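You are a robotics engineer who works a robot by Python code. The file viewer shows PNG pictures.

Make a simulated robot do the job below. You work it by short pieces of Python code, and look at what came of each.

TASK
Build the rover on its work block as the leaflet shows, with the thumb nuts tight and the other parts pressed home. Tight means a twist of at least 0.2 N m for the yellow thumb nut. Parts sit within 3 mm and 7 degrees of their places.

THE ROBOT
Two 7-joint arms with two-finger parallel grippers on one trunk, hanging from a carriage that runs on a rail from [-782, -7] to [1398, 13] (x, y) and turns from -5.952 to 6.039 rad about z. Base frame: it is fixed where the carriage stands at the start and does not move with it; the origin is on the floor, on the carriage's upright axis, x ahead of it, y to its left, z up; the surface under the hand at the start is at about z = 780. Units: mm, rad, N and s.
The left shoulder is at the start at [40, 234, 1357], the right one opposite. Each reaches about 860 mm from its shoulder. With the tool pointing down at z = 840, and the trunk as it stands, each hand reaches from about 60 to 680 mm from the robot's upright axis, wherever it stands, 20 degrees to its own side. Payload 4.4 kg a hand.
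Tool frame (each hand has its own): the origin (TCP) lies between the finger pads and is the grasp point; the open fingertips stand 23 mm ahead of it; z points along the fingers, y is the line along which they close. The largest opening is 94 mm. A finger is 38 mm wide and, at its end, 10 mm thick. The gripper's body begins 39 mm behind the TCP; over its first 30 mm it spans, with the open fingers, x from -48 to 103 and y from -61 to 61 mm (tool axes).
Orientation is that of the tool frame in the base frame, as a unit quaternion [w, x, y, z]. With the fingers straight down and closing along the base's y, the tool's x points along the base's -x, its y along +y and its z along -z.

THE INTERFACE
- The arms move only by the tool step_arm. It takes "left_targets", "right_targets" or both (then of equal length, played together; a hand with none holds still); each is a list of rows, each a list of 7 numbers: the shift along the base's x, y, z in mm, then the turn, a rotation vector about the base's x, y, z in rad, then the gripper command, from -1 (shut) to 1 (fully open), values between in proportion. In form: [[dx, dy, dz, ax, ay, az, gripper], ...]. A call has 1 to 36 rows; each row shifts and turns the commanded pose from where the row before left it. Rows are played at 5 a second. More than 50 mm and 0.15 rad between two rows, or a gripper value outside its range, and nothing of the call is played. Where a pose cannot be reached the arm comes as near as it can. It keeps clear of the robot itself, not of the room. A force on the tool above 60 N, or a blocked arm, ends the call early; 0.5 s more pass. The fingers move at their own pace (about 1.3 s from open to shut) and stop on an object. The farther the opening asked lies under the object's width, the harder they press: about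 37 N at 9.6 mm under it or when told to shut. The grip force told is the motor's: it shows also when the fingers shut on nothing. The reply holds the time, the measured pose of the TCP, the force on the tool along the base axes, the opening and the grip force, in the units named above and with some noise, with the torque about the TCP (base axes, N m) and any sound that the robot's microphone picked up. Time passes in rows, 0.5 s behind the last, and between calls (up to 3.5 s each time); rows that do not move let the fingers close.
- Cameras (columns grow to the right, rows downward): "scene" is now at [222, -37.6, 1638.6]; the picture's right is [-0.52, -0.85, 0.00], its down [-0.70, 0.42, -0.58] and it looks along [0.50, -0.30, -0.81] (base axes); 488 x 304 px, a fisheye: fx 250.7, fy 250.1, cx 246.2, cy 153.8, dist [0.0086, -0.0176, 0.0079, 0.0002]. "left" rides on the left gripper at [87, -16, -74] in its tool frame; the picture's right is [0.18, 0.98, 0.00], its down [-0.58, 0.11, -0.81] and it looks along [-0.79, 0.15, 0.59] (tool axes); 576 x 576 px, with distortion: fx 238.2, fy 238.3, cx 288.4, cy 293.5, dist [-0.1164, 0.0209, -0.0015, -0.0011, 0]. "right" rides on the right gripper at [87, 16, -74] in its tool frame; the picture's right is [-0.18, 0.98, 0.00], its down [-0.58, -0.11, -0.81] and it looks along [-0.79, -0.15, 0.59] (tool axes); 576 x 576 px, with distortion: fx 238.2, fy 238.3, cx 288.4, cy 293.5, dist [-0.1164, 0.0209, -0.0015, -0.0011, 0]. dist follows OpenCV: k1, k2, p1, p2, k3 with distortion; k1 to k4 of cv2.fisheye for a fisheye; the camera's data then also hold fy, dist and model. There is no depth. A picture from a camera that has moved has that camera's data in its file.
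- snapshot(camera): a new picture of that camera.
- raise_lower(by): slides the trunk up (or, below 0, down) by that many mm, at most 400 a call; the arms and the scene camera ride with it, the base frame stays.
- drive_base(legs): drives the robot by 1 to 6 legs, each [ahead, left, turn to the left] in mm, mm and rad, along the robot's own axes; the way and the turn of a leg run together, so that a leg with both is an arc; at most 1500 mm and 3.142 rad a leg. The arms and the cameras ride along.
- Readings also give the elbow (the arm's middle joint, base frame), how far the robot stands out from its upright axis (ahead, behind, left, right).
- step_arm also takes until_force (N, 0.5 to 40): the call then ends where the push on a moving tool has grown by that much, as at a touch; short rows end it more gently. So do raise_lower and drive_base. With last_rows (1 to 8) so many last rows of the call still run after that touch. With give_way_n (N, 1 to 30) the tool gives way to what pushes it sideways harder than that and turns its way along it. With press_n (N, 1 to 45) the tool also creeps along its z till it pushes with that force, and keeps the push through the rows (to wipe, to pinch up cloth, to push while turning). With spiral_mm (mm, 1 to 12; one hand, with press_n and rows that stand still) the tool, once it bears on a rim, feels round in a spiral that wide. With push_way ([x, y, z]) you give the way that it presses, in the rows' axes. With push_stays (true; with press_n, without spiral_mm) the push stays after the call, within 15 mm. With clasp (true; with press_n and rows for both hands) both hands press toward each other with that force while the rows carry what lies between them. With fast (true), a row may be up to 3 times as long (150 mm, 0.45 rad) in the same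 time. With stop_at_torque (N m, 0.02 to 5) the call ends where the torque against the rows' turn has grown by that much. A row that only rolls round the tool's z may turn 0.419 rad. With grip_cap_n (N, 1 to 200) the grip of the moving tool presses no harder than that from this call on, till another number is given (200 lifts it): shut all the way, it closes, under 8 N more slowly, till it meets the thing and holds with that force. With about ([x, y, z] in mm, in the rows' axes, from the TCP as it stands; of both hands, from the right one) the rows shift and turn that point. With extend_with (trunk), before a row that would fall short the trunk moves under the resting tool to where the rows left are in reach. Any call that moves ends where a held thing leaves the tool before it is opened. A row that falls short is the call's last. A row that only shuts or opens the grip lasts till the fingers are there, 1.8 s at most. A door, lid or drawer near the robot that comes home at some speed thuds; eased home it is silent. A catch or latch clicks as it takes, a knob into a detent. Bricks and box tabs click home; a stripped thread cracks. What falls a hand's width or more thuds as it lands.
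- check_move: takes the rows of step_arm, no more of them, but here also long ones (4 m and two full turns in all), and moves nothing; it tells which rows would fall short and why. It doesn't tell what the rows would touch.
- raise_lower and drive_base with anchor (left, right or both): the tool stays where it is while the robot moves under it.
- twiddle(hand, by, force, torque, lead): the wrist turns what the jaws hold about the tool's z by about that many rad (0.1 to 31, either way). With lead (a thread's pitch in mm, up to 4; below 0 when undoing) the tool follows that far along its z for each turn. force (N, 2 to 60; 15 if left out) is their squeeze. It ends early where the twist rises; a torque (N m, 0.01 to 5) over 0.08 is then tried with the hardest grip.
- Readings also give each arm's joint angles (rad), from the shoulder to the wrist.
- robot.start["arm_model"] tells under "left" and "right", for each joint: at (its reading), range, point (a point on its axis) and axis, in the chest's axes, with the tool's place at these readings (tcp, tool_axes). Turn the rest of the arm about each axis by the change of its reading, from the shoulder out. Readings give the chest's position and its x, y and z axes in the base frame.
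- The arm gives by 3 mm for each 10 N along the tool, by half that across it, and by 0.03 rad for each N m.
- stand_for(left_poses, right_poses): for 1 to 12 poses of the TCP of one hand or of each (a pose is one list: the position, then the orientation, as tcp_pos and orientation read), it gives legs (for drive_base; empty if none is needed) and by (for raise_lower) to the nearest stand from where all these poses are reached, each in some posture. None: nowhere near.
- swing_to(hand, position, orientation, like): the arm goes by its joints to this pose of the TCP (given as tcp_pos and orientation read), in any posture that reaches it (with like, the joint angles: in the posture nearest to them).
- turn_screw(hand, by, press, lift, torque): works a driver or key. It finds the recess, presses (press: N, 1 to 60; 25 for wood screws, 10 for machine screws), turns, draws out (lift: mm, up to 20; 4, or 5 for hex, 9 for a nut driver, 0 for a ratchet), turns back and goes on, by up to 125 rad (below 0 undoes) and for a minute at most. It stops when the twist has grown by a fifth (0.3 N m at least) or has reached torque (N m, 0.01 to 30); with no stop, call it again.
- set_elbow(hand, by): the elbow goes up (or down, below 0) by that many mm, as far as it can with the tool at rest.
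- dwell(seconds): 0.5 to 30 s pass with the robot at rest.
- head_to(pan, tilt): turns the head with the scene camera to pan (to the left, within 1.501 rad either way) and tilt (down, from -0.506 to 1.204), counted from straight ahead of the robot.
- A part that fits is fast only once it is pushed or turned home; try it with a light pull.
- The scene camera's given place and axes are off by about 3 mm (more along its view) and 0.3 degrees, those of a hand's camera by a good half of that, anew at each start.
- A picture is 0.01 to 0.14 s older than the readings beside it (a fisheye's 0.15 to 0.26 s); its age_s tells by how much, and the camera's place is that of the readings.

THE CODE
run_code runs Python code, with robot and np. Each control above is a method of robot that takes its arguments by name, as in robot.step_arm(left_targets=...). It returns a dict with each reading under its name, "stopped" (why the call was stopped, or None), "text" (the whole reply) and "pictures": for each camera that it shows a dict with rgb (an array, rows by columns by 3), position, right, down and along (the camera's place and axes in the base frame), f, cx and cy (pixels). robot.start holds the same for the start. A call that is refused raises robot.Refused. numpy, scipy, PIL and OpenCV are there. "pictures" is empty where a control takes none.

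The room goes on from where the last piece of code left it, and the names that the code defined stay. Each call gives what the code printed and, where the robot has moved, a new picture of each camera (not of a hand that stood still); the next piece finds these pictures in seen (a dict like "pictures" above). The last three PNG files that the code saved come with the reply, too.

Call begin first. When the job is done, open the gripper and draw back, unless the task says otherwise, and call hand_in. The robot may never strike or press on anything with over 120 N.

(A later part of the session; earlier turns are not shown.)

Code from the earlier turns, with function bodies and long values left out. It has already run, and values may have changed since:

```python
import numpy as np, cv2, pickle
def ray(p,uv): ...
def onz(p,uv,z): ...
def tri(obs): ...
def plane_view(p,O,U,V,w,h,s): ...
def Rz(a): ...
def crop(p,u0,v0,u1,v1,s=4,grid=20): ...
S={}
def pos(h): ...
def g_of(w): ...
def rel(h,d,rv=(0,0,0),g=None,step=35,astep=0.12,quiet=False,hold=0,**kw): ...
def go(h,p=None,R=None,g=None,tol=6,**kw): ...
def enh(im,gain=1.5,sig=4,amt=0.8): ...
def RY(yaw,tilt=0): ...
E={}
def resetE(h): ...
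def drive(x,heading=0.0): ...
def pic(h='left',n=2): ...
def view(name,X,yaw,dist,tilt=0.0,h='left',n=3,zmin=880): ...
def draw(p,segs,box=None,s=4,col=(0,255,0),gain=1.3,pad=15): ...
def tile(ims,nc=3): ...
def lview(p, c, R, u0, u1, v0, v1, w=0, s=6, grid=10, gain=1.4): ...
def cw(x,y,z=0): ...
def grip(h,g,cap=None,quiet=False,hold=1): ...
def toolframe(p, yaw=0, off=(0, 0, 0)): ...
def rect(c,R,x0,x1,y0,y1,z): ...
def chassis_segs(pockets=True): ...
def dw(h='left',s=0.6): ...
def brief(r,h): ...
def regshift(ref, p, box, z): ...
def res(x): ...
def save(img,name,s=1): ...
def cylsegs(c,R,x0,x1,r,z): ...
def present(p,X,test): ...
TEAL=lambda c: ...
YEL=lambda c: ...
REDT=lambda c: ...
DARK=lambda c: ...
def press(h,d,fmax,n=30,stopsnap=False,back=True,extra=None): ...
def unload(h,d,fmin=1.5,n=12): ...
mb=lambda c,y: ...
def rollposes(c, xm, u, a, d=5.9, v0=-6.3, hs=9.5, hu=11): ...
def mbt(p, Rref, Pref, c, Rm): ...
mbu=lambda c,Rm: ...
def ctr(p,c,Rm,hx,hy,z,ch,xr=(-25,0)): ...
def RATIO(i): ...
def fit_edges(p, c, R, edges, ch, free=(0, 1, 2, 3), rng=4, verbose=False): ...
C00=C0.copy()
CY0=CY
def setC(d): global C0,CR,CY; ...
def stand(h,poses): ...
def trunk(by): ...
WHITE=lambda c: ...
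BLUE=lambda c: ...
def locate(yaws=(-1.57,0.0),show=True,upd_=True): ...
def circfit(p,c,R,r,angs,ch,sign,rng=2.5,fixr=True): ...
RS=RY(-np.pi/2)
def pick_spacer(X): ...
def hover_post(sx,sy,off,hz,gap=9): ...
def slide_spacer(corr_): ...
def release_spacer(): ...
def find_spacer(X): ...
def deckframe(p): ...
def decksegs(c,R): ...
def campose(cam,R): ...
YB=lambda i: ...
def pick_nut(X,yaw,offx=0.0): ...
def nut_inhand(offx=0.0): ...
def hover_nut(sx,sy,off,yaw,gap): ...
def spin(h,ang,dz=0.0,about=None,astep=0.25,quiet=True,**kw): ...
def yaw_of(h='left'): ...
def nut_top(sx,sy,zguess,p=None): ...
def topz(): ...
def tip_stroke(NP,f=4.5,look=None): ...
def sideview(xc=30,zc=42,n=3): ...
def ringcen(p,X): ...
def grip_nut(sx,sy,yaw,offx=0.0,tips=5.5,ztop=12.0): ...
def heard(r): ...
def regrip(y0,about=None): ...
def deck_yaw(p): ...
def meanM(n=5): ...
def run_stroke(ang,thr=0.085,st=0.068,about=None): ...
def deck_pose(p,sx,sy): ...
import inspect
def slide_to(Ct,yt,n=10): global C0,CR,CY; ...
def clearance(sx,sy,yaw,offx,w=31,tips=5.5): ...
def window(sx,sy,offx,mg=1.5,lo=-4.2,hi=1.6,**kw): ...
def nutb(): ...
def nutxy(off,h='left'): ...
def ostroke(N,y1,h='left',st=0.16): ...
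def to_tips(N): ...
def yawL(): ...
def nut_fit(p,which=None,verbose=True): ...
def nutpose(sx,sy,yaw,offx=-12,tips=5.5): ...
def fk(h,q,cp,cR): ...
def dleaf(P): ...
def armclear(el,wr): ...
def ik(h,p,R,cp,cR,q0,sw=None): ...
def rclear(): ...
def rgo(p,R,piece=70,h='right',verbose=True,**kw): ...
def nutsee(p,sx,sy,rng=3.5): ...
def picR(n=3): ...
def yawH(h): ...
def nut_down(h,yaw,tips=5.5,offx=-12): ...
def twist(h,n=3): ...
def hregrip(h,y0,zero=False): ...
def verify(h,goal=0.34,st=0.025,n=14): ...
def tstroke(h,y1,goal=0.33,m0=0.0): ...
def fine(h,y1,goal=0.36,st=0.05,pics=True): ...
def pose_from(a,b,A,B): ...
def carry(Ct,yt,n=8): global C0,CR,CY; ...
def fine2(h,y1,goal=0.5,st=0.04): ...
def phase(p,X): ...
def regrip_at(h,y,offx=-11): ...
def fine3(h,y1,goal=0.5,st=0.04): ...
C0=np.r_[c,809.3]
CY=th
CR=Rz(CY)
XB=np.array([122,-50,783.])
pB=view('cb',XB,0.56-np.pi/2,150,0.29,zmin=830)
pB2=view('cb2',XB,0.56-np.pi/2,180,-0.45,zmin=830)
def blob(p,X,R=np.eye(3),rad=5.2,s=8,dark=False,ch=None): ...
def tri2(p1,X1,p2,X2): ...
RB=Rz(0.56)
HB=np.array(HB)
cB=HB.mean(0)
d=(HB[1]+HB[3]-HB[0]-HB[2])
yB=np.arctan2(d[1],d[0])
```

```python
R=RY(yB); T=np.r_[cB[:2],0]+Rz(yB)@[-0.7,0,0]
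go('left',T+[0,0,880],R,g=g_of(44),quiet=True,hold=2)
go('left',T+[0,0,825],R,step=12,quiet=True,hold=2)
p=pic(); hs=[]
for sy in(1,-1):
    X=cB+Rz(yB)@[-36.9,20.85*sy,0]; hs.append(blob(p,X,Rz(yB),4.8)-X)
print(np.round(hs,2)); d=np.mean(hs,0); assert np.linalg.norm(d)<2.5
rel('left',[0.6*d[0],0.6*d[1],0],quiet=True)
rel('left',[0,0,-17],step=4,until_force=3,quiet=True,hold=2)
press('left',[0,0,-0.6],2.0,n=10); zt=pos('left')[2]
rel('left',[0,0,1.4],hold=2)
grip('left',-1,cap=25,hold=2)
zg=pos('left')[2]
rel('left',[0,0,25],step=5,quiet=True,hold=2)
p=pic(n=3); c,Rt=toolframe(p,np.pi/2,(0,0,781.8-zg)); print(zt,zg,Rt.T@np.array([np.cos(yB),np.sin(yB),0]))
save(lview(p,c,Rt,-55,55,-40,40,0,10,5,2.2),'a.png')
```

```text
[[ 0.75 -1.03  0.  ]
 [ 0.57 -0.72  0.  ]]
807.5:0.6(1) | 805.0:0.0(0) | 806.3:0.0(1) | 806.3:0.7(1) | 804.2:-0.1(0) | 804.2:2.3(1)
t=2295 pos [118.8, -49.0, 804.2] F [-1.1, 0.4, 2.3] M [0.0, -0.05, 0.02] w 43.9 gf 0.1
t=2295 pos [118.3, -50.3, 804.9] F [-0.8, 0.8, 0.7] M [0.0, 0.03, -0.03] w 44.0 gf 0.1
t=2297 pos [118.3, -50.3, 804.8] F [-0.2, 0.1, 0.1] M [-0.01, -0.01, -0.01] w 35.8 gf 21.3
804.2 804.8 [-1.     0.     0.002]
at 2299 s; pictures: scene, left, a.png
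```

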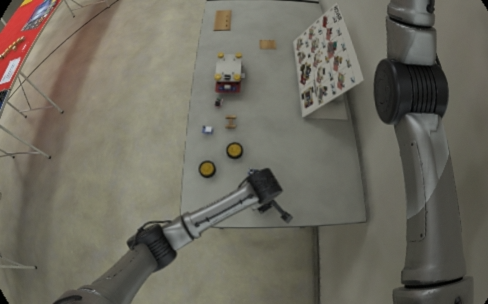

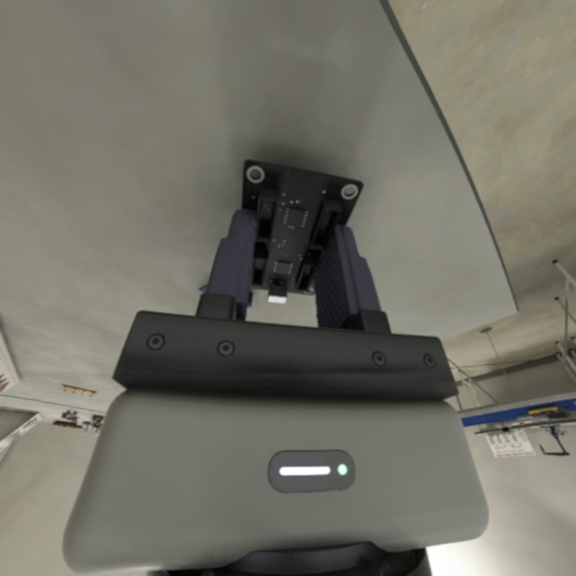

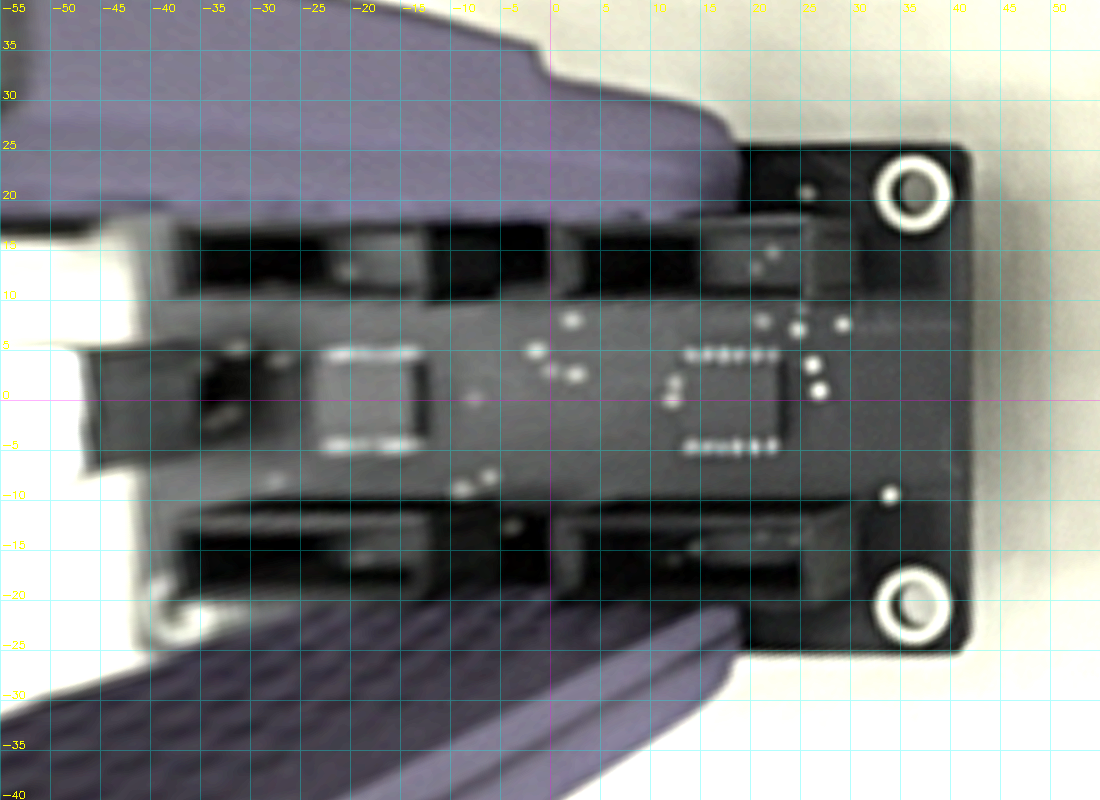

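```python
hs=[Rt.T@(blob(p,c+Rt@[36.3,20.65*sy,0],Rt,4.8)-c) for sy in(1,-1)]; print(np.round(hs,2))
k=41.7/np.linalg.norm(hs[0]-hs[1]); camL=Rt.T@(p['position']-c); HL=[camL+(h_-camL)*k+[0,0,781.8-zg] for h_ in hs]; print('holes from the TCP',np.round(HL,2))
rel('left',[0,0,60],quiet=True); go('left',[130,30,960],RY(0.0),quiet=True)
drive(250); print(pos('left'))
R=RY(CY); ZB=-HL[0][2]  # PCB top below the TCP
T=cw(-35.5+36.9-1.1+0.0,0,35+11)+[0,0,ZB+1.6]
go('left',T+[0,0,45],R,quiet=True,hold=1)
go('left',T+[0,0,24],R,quiet=True,step=8,hold=2)
p=pic(n=4); c,th=nut_fit(p,[(-1,-1),(-1,1)])
save(lview(p,C0,CR,-80,-10,-55,55,46,11,5,1.3),'a.png')
```

```text
[[ 36.48  20.79   0.  ]
 [ 36.44 -20.57   0.  ]]
holes from the TCP [[ 36.07  20.82 -23.79]
 [ 36.03 -20.88 -23.79]]
base [251.0, 4.2, 0.003] None
[626.3  35.3 960. ]
-1 -1 [-0.02  0.38  0.  ] 0.08
-1 1 [-0.  -0.1  0. ] 0.09
centre [640.12  72.32] yaw -0.0283 res [[0.0, 0.2], [-0.0, -0.2]]
at 2307 s; pictures: scene, right, left, a.png
```

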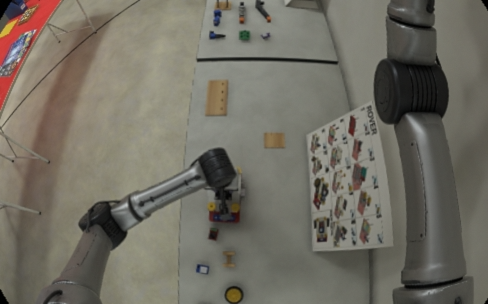

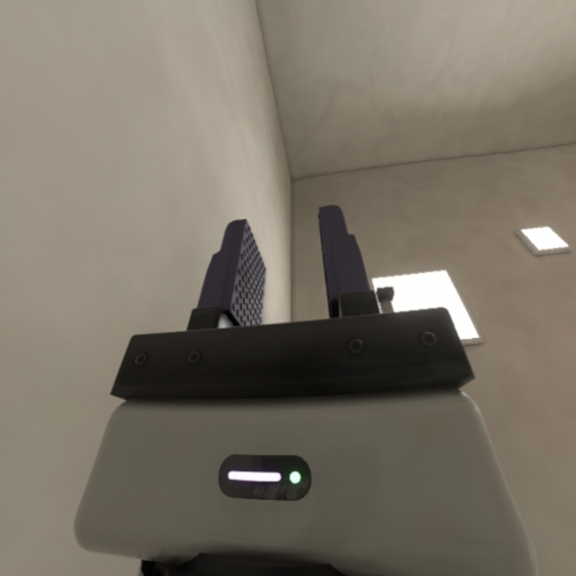

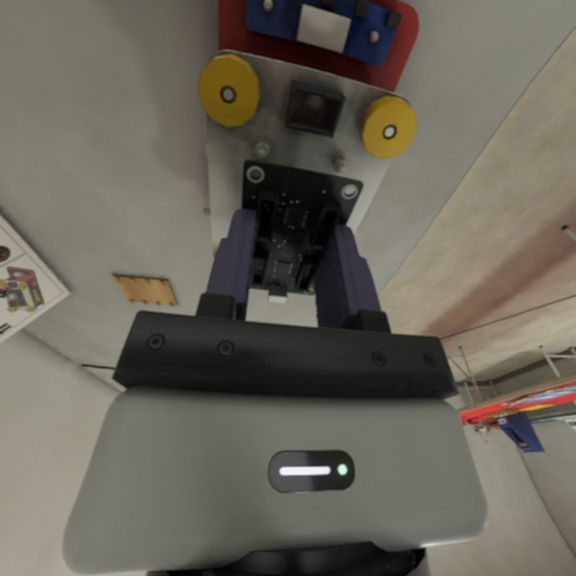

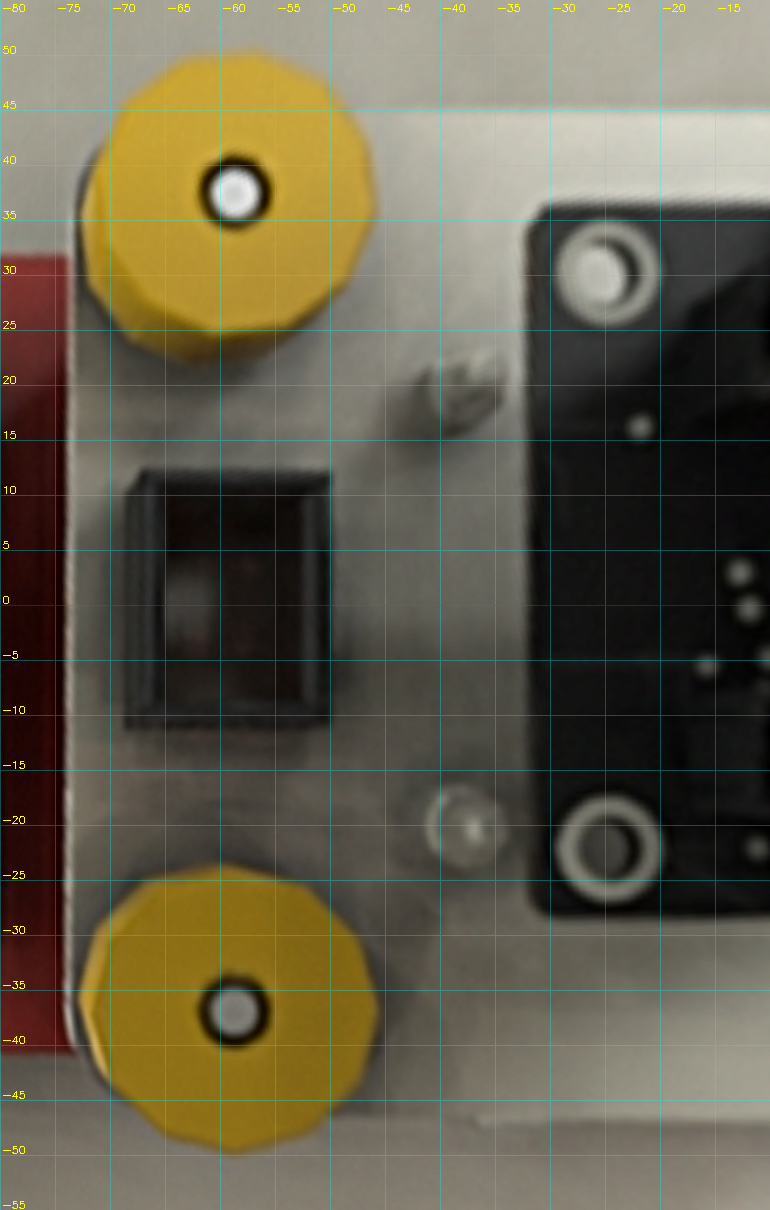

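```python
def unproj(p,uvw,z):
    X=cw(*uvw); d=X-p['position']; return CR.T@(p['position']+d*(C0[2]+z-p['position'][2])/d[2]-C0)
pegs=np.array([unproj(p,(-37.6,-20.1,46),40),unproj(p,(-38.2,19.2,46),40)]); print(pegs)
c,Rt=toolframe(p,np.pi/2); holes=np.array([CR.T@(c+Rt@h_-C0) for h_ in HL]); print(holes)
save(tile([lview(p,cw(-35.5,sy*20.85,0),CR,-10,10,-10,10,z_,25,2,1.8) for sy in(1,-1) for z_ in(40,45)],2),'a.png')
```

```text
[[-35.154 -20.271  40.   ]
 [-35.784  20.954  40.   ]]
[[-37.751 -21.076  71.221]
 [-37.851  20.624  71.21 ]]
at 2307 s; pictures: a.png
```

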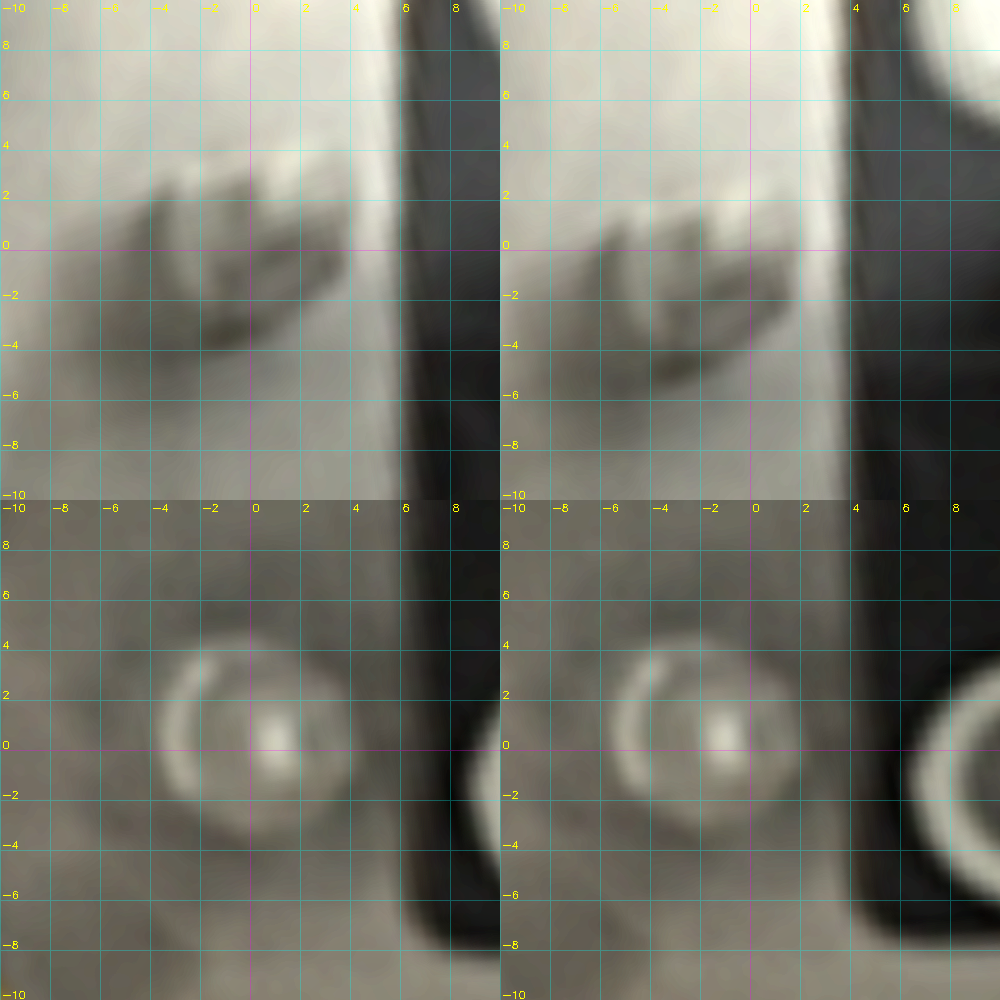

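```python
rel('left',CR@[2.3,0.55,-5],quiet=True,hold=2)
def rover_rel(p):
    # the rover's pose as this very picture sees it
    c,th=nut_fit(p,[(-1,-1),(-1,1)],verbose=False); return np.r_[c,C0[2]],th
for i in range(2):
    p=pic(n=3); Cn,th=rover_rel(p); c,Rt=toolframe(p,np.pi/2)
    holes=np.array([Rz(th).T@(c+Rt@h_-Cn) for h_ in HL]); print(np.round(holes,2).tolist(),np.round(Cn-C0,2),round(th-CY,4),np.round(p['R'][:,2],4))
save(tile([lview(p,cw(-35.5,sy*20.85,0),CR,-10,10,-10,10,40,25,2,1.8) for sy in(1,-1)],2),'a.png')
```

```text
[[-35.79, -20.1, 66.97], [-35.91, 21.6, 67.01]] [0.   0.42 0.  ] -0.0005 [-0.002  0.001 -1.   ]
[[-35.8, -20.1, 66.97], [-35.92, 21.6, 67.01]] [0.01 0.42 0.  ] -0.0005 [-0.002  0.001 -1.   ]
at 2308 s; pictures: scene, left, a.png
```

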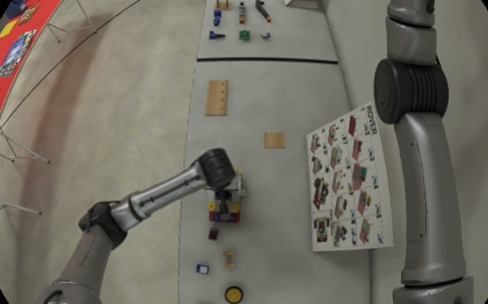

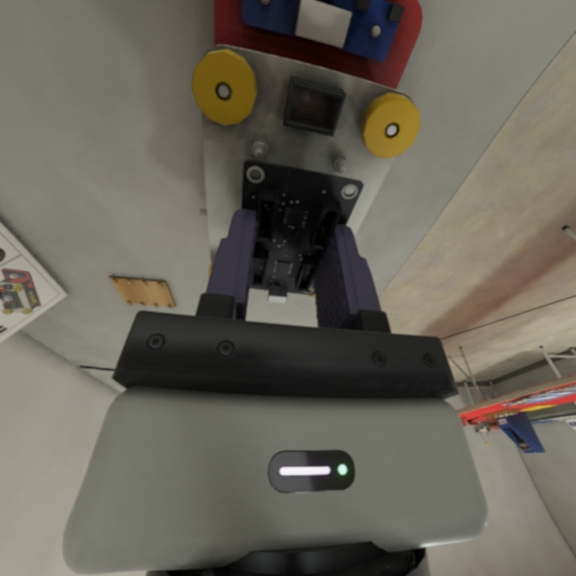

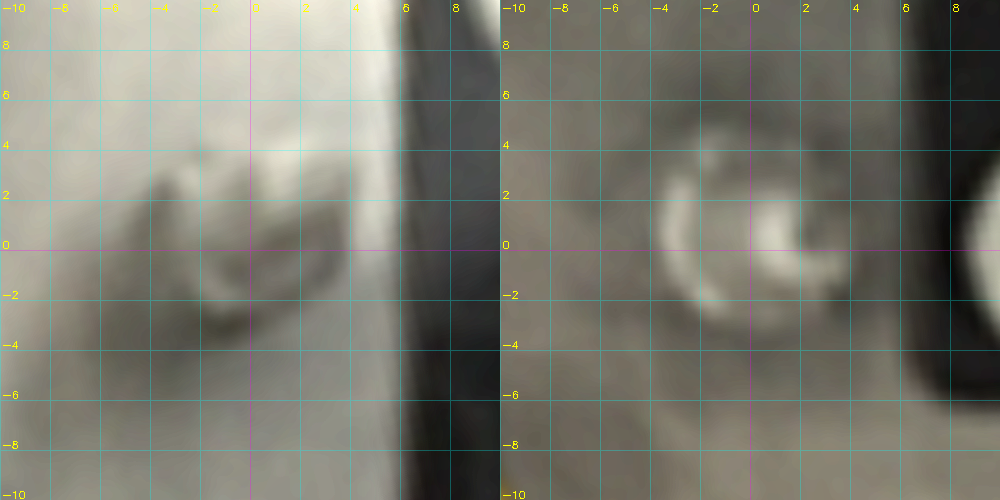

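```python
rel('left',CR@[0.45,-0.5,0],quiet=True)
rel('left',[0,0,-17],step=4,until_force=3,quiet=True,hold=2)
def pcbz(): return pos('left')[2]-ZB-1.6-C0[2]-35
print('pcb underside over deck',pcbz())
sn=press('left',[0,0,-0.7],5,n=18,extra=3); print('pcb underside over deck',pcbz())
p=pic(n=3); save(enh(crop(p,210,90,400,310,s=5),1.6),'a.png')
```

```text
pcb underside over deck 12.307027660424524
882.4:-0.7(0) | 879.7:-0.6(0) | 879.7:-0.7(1) | 879.9:0.1(0) | 877.4:-0.5(1) | 877.4:0.0(1) | 877.4:-1.3(1) | 876.2:0.4(3) | 875.6:-0.7(1) | 875.5:0.0(1) | 875.0:0.9(0) heard: snap | 875.0:3.4(3)
t=2319 pos [641.1, 72.6, 875.0] F [-3.3, 0.9, 3.4] M [-0.06, 0.02, 0.0] w 35.8 gf 21.9
pcb underside over deck 5.307027660424524
at 2319 s; pictures: scene, left, a.png
```

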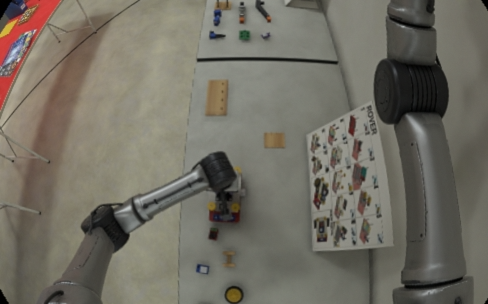

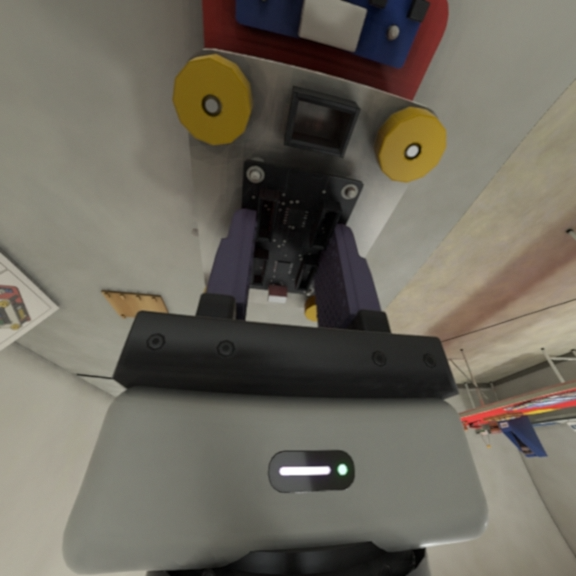

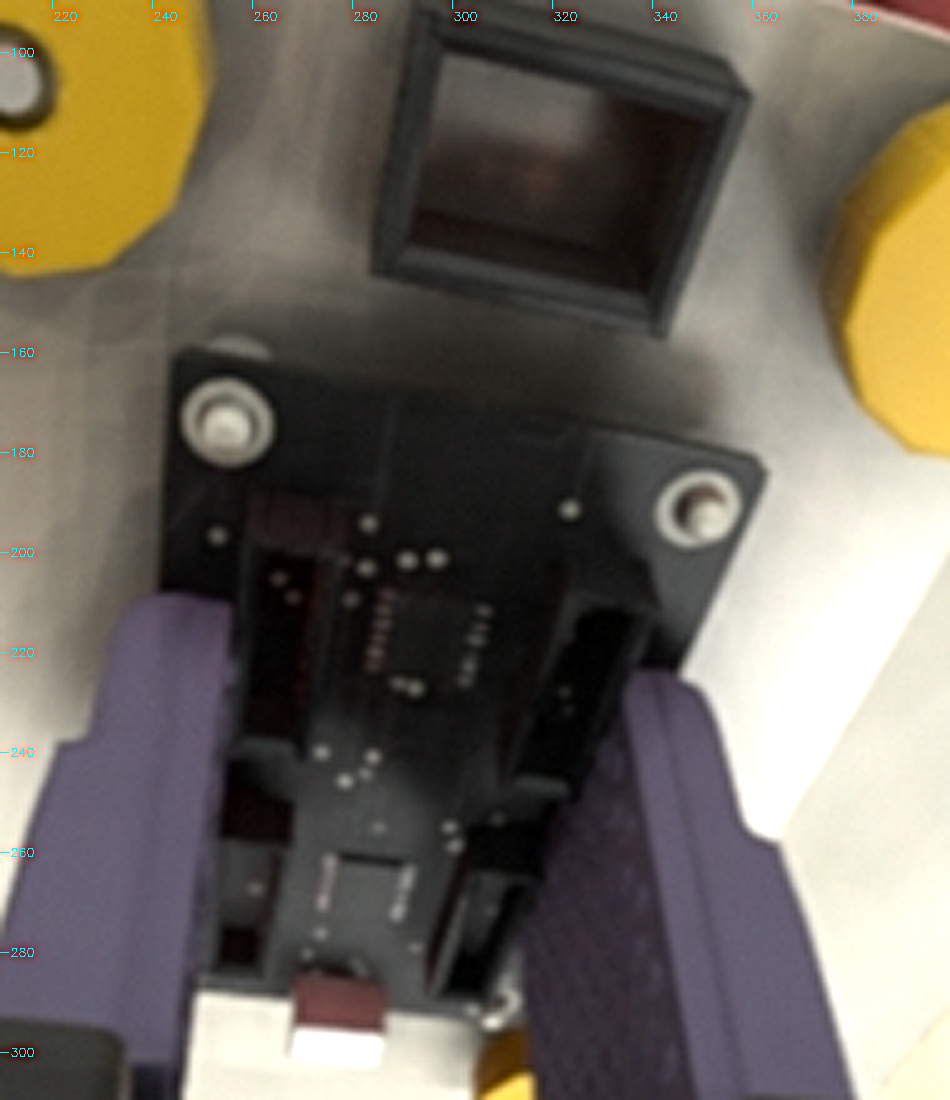

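```python
press('left',[0,0,-0.7],8,n=5); print(pcbz()); unload('left',[0,0,1],fmin=1.0)
p=pic(n=3); Cn,th=rover_rel(p); C0=Cn; CY=th; CR=Rz(th); print(C0,CY)
slide_to(C00,CY0,6)
p=pic(n=3); Cn,th=rover_rel(p); print(Cn,th)
grip('left',g_of(44),quiet=True,hold=2); rel('left',[0,0,25],step=6,quiet=True)
go('left',cw(0,0,160),RY(-0.7),quiet=True,g=1)
pV=view('rv',cw(0,12,35),-1.57,170,0.29)
c,th=nut_fit(pV); C0=np.r_[c,809.3]; CY=th; CR=Rz(CY)
save(lview(pV,C0,CR,-80,80,-55,55,48,8,10,1.8),'a.png')
```

```text
875.0:4.2(3) | 875.0:6.7(3) | 875.0:9.2(4)
t=2321 pos [641.3, 72.5, 875.0] F [-4.0, 1.0, 9.2] M [0.01, 0.01, 0.05] w 35.8 gf 21.3
5.307027660424524
t=2322 pos [641.3, 72.5, 875.0] F [0.2, 0.1, -0.1] M [-0.08, 0.01, -0.03] w 35.8 gf 21.8
[639.74  71.63 809.3 ] -0.027188636172602334
t=2324 pos [643.5, 70.7, 874.8] F [-1.4, 1.7, 0.6] M [0.0, 0.0, -0.07] w 35.8 gf 21.2
[642.675  70.798 809.3  ] 0.003046585905495686
-1 -1 [-0.22  1.29  0.  ] 0.31
-1 1 [0.35 0.68 0.  ] 0.12
1 -1 [-1.18  0.71  0.  ] 0.09
1 1 [-0.43 -0.04  0.  ] 0.07
centre [641.93  71.46] yaw 0.0031 res [[0.4, 0.3], [0.5, -0.4], [-0.6, 0.4], [-0.3, -0.3]]
at 2331 s; pictures: scene, left, a.png
```

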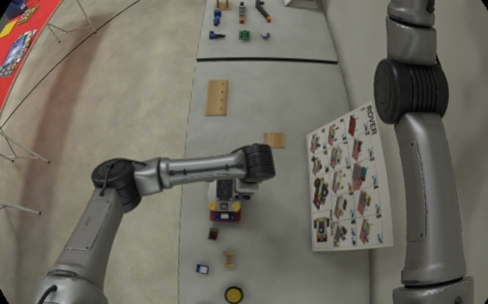

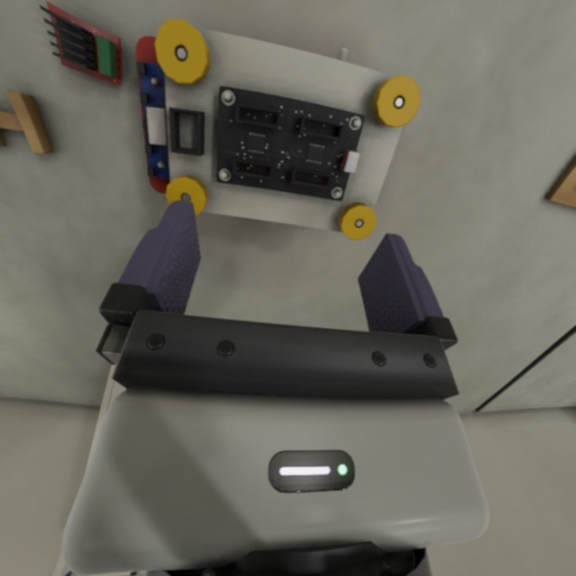

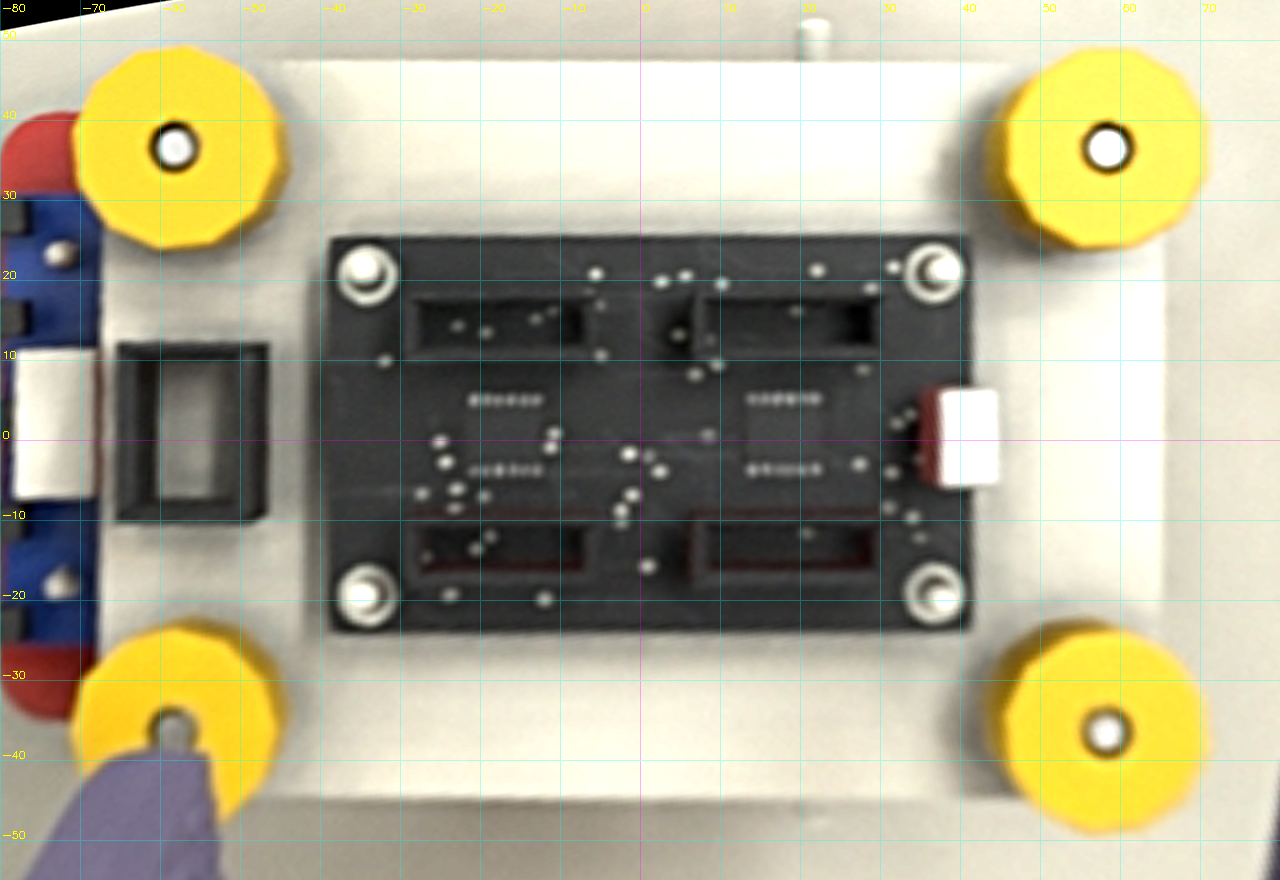

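```python
go('left',[560,130,990],RY(-1.57),quiet=True)
drive(110); print(pos('left'))
XM=np.array([498,110,789.]); RM=Rz(-0.17)
pM=view('md',XM,-0.17-np.pi/2,160,0.29,zmin=845)
ims=[lview(pM,XM,RM,-30,30,-22,22,0,14,5,1.4)]
R=RY(-0.17-np.pi/2,-0.75); pt=campose(XM+RM@[0,150,62],R); print(pt)
go('left',pt+[0,0,60],RY(-0.17-np.pi/2,-0.4),quiet=True); go('left',pt,R,quiet=True,hold=2,until_force=5); pM2=pic(n=4)
RS=RM@np.array([[1,0,0],[0,0,-1],[0,1,0.]])@np.diag([-1,1,-1])
ims.append(lview(pM2,XM+RM@[0,13.5,-9],RS,-30,30,-8,36,0,14,5,1.4))
save(tile(ims,2),'a.png')
```

```text
base [104.3, 1.2, 0.004] None
[417.4 128.8 989.6]
[520.256 143.747 855.877]
t=2341 pos [522.3, 144.7, 869.5] F [-0.6, -0.6, 2.2] M [-0.05, -0.07, 0.0] w 93.9 gf 0.2 STOP: stopped in row 4 (left hand): touch
t=2341 pos [522.3, 144.7, 869.5] F [-0.6, -0.6, 2.2] M [-0.05, -0.07, 0.0] w 93.9 gf 0.2 STOP: stopped in row 4 (left hand): touch
Traceback (most recent call last):
  File "code166", line 7, in <module>
    go('left',pt+[0,0,60],RY(-0.17-np.pi/2,-0.4),quiet=True); go('left',pt,R,quiet=True,hold=2,until_force=5); pM2=pic(n=4)
                                                              ~~^^^^^^^^^^^^^^^^^^^^^^^^^^^^^^^^^^^^^^^^^^^^^
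  File "code12", line 6, in go
    brief(r,h); raise Halt('move fell short')
                ^^^^^^^^^^^^^^^^^^^^^^^^^^^^^
Halt: move fell short
at 2341 s; pictures: scene, right, left
```

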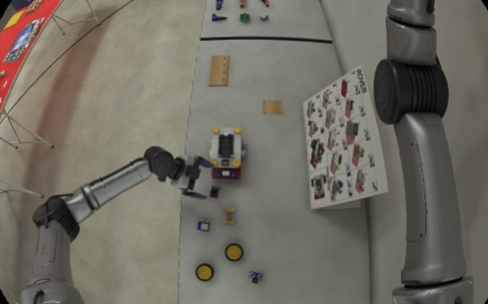

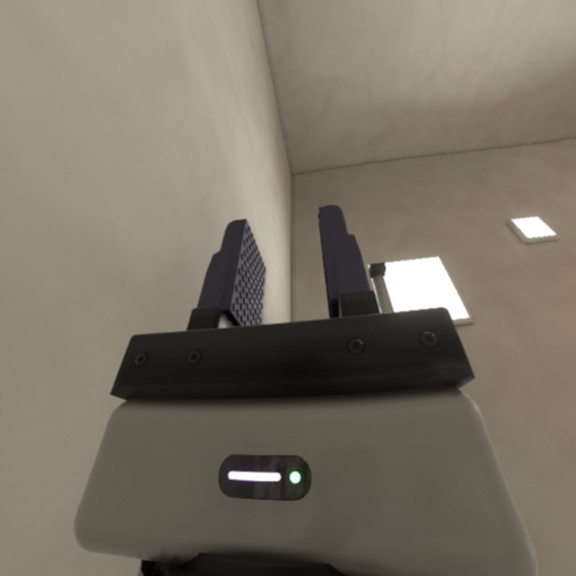

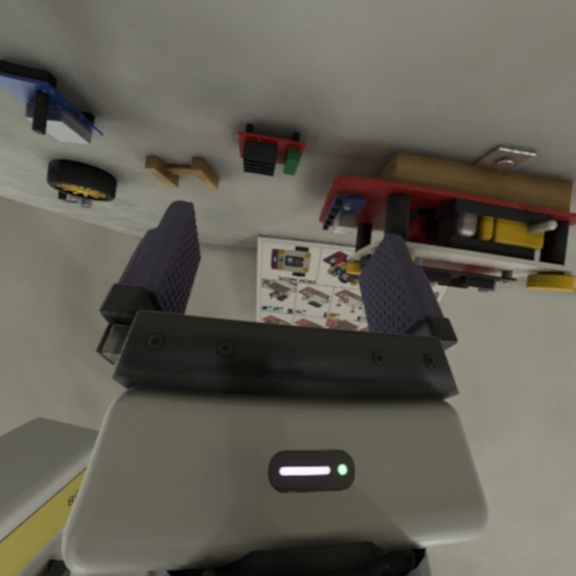

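```python
resetE('left'); rel('left',[0,6,6],step=3,quiet=True,hold=2); pM2=pic(n=4)
rel('left',[0,10,70],quiet=True)
RS=np.c_[RM@[-1,0,0],[0,0,1],RM@[0,1,0]]
ims.append(lview(pM2,XM+RM@[0,13.5,-9],RS,-30,30,-8,36,0,14,5,1.4))
save(tile(ims,2),'a.png'); save(enh(crop(pM2,220,100,330,190,s=10),1.5),'b.png')
```

```text
at 2344 s; pictures: scene, left, a.png, b.png
```

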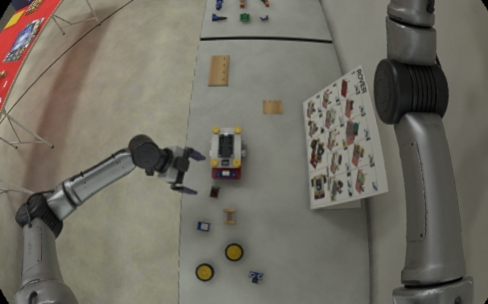

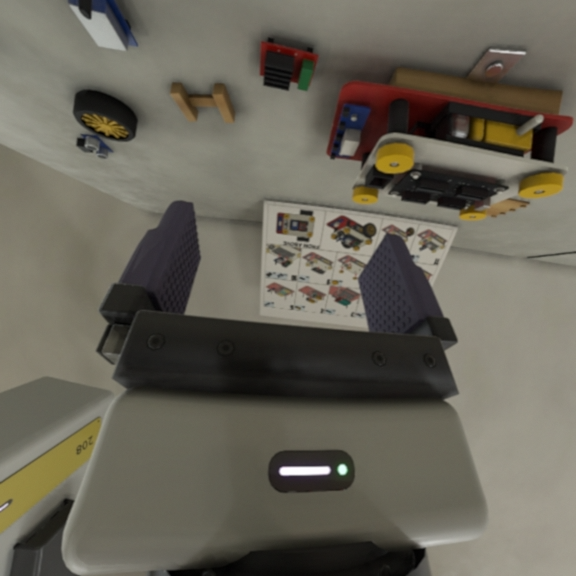

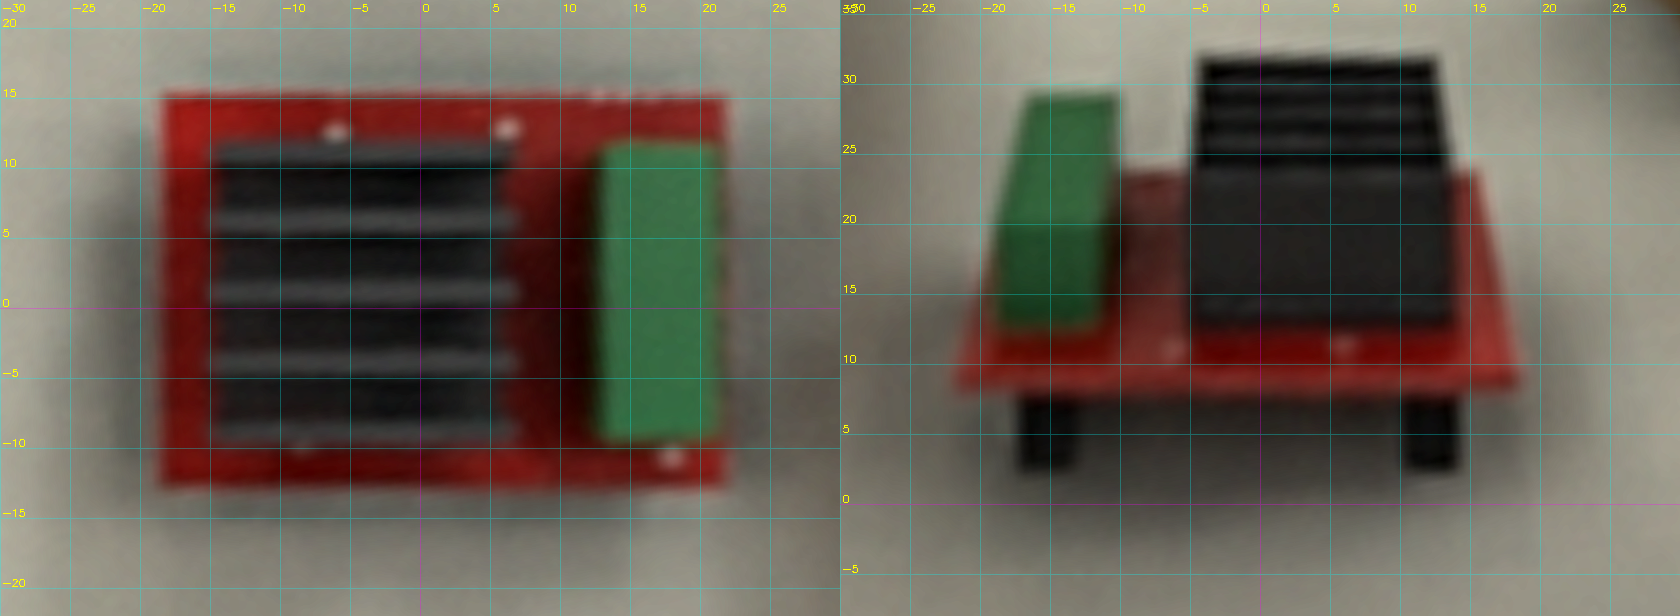

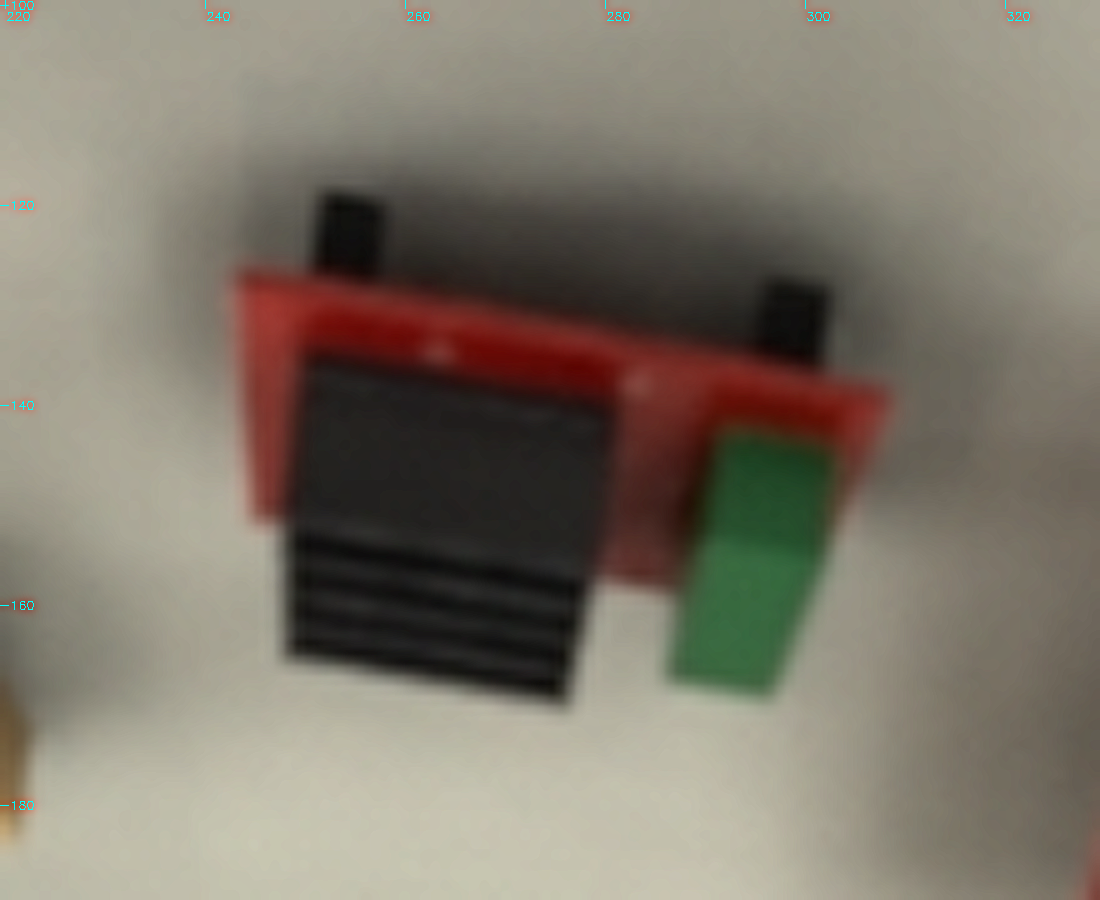

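```python
MOD=[(x,14.15*s,x+8,14.15*s,0,0,s,-1) for s in(1,-1) for x in(-18,-8,2,10)]+[(-20.15,y,-20.15,y+7,0,-1,0,-1) for y in(-12,-4,5)]+[(20.15,y,20.15,y+2.5,0,1,0,-1) for y in(-13.5,11)]
RC=lambda im:(im[...,0].astype(float)-im[...,1])/(im.sum(-1)+30.)*300
cM=XM+RM@[1.5,1.3,0.3]; d=fit_edges(pM,cM,RM,MOD,RC,free=(0,1,3),rng=3,verbose=True); cM=cM+RM@d[:3]; yM=-0.17+d[3]; print(cM,yM)
R=RY(yM)
go('left',[505,150,960],RY(-0.9),quiet=True,g=g_of(32))
go('left',np.r_[cM[:2],900],R,quiet=True,hold=1)
go('left',np.r_[cM[:2],838],R,quiet=True,step=12,hold=2,until_force=4)
p=pic(n=3); d=fit_edges(p,cM,Rz(yM),[e for e in MOD if e[0]<-5],RC,free=(0,1,3),rng=3,verbose=True)
save(draw(p,rect(cM,Rz(yM),-20.15,20.15,-14.15,14.15,0)+rect(cM,Rz(yM),-15,4,-10,10,12),box=(220,150,360,290),s=7),'a.png')
```

```text
fit [ 0.37 -0.07  0.  ] yaw -0.0099 res [0.5 0.4 0.3 0.4 0.3 0.5 0.3 0.4 0.2 0.1 0.1 0.4 0.6]
[500.047 110.894 789.3  ] -0.179851461403825
  fit [-0.31 -0.1   0.  ] yaw -0.0017 res [ 0.5  0.2  0.3  0.2  0.1 -0.2  0.1]
at 2352 s; pictures: scene, left, a.png
```

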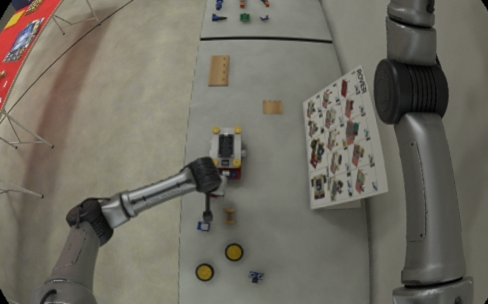

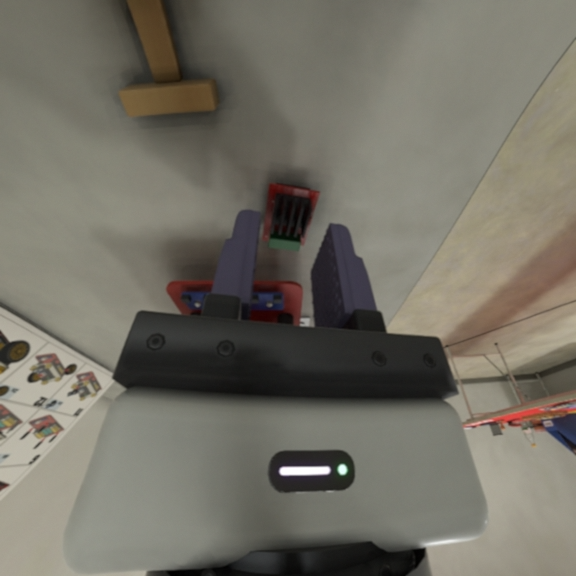

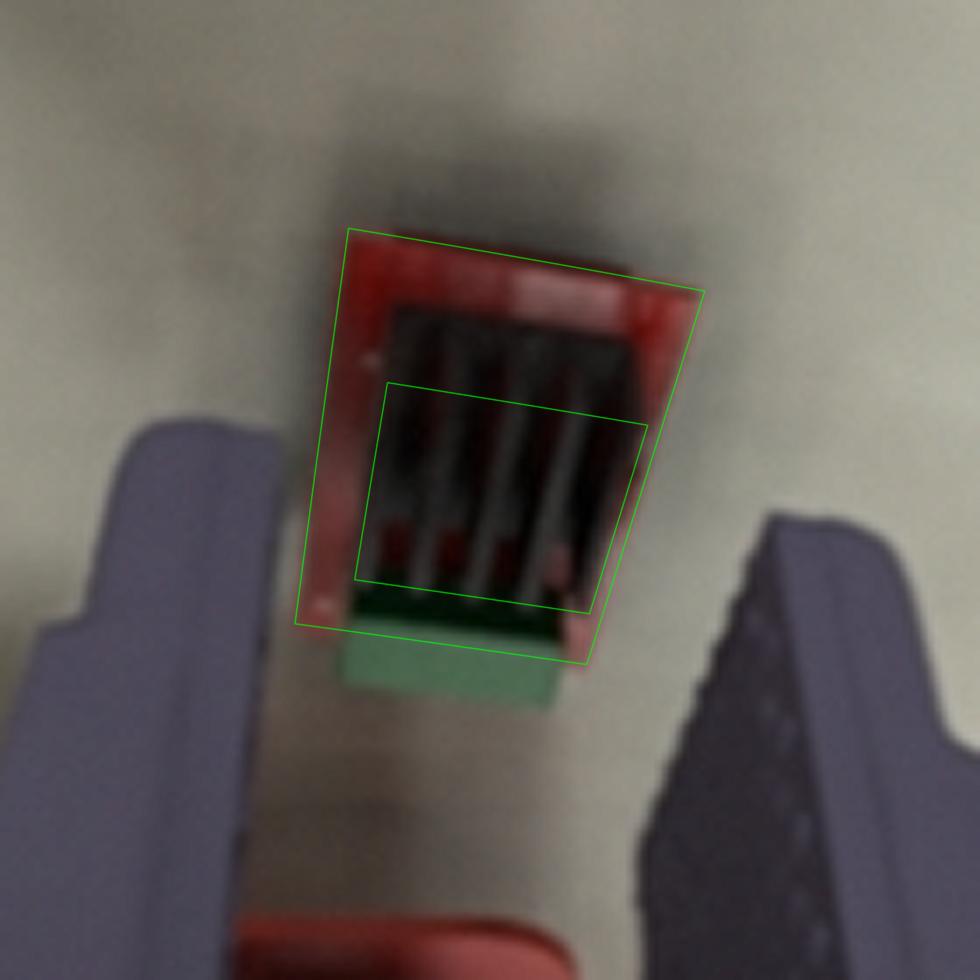

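```python
grip('left',g_of(27),quiet=True)
r=go('left',np.r_[cM[:2],813.3],R,step=4,until_force=3,quiet=True,hold=2)
grip('left',-1,cap=22,hold=2); zg=E['left'][0][2]; print(zg,pos('left'))
rel('left',[0,0,30],step=6,quiet=True,hold=1); rel('left',[0,0,50],quiet=True,hold=2)
p=pic(n=3); c,Rt=toolframe(p,-np.pi/2,(0,0,789.3-zg))
EH=[(x,14.15*s,x+4,14.15*s,0,0,s,-1) for s in(1,-1) for x in(-20,)]+[(-20.15,y,-20.15,y+7,0,-1,0,-1) for y in(-12,-4,5)]
dM=fit_edges(p,c,Rt,EH,RC,free=(0,1,3),rng=3,verbose=True)
save(lview(p,c,Rt,-32,32,-25,25,0,16,5,1.8),'a.png')
```

```text
t=2357 pos [499.1, 111.0, 812.7] F [-0.9, -0.2, 2.0] M [0.01, 0.01, 0.05] w 19.4 gf 21.4
813.0899999999999 [499.1 111.  812.7]
  fit [-0.19 -0.92  0.  ] yaw -0.0350 res [ 0.4  0.4  0.1 -0.3  0.1]
at 2360 s; pictures: scene, left, a.png
```

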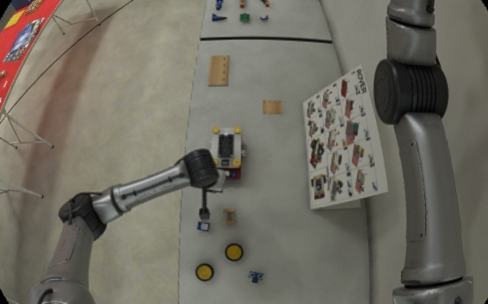

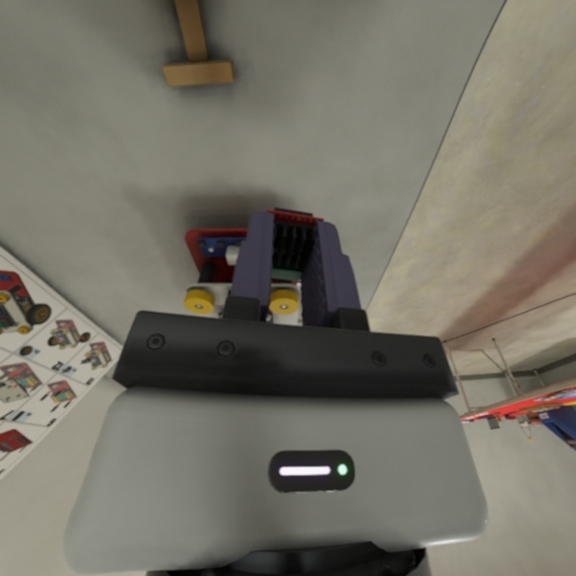

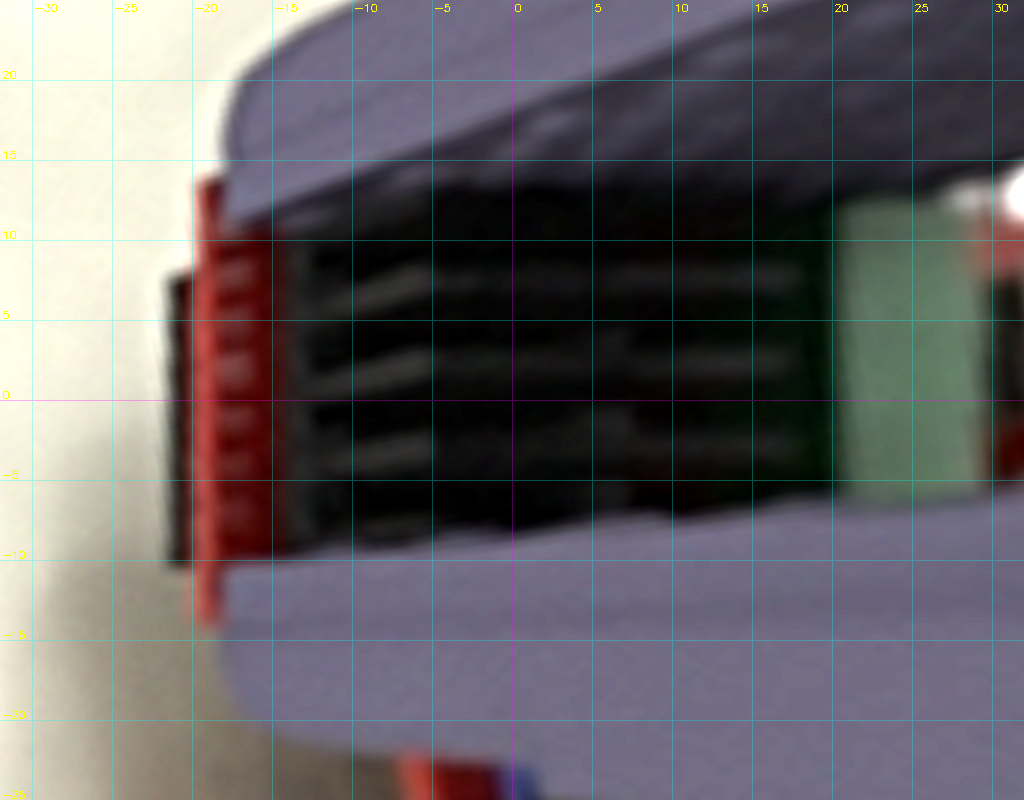

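```python
rel('left',[0,0,60],quiet=True)
go('left',[520,90,960],RY(0.8),quiet=True)
drive(250); print(pos('left'))
R=RY(CY+np.pi/2); LEG=33.1
go('left',cw(18.8,-0.8,48.2+LEG+45),R,quiet=True,hold=1)
go('left',cw(18.8,-0.8,48.2+LEG+14),R,quiet=True,step=8,hold=2,until_force=4)
p=pic(n=4); c,th=nut_fit(p,[(-1,-1),(1,-1)]); 
save(lview(p,C0,CR,-45,50,-40,5,48.2,14,5,2.2),'a.png'); print(CR.T@(p['tcp']-C0))
```

```text
base [255.0, 2.6, 0.008] None
[667.6  91.  960.5]
-1 -1 [ 1.15 -0.98  0.  ] 0.08
1 -1 [-0.01 -1.    0.  ] 0.07
centre [642.51  70.47] yaw 0.0029 res [[0.6, 0.0], [-0.6, -0.0]]
[17.931 -0.61  95.318]
at 2368 s; pictures: scene, right, left, a.png
```

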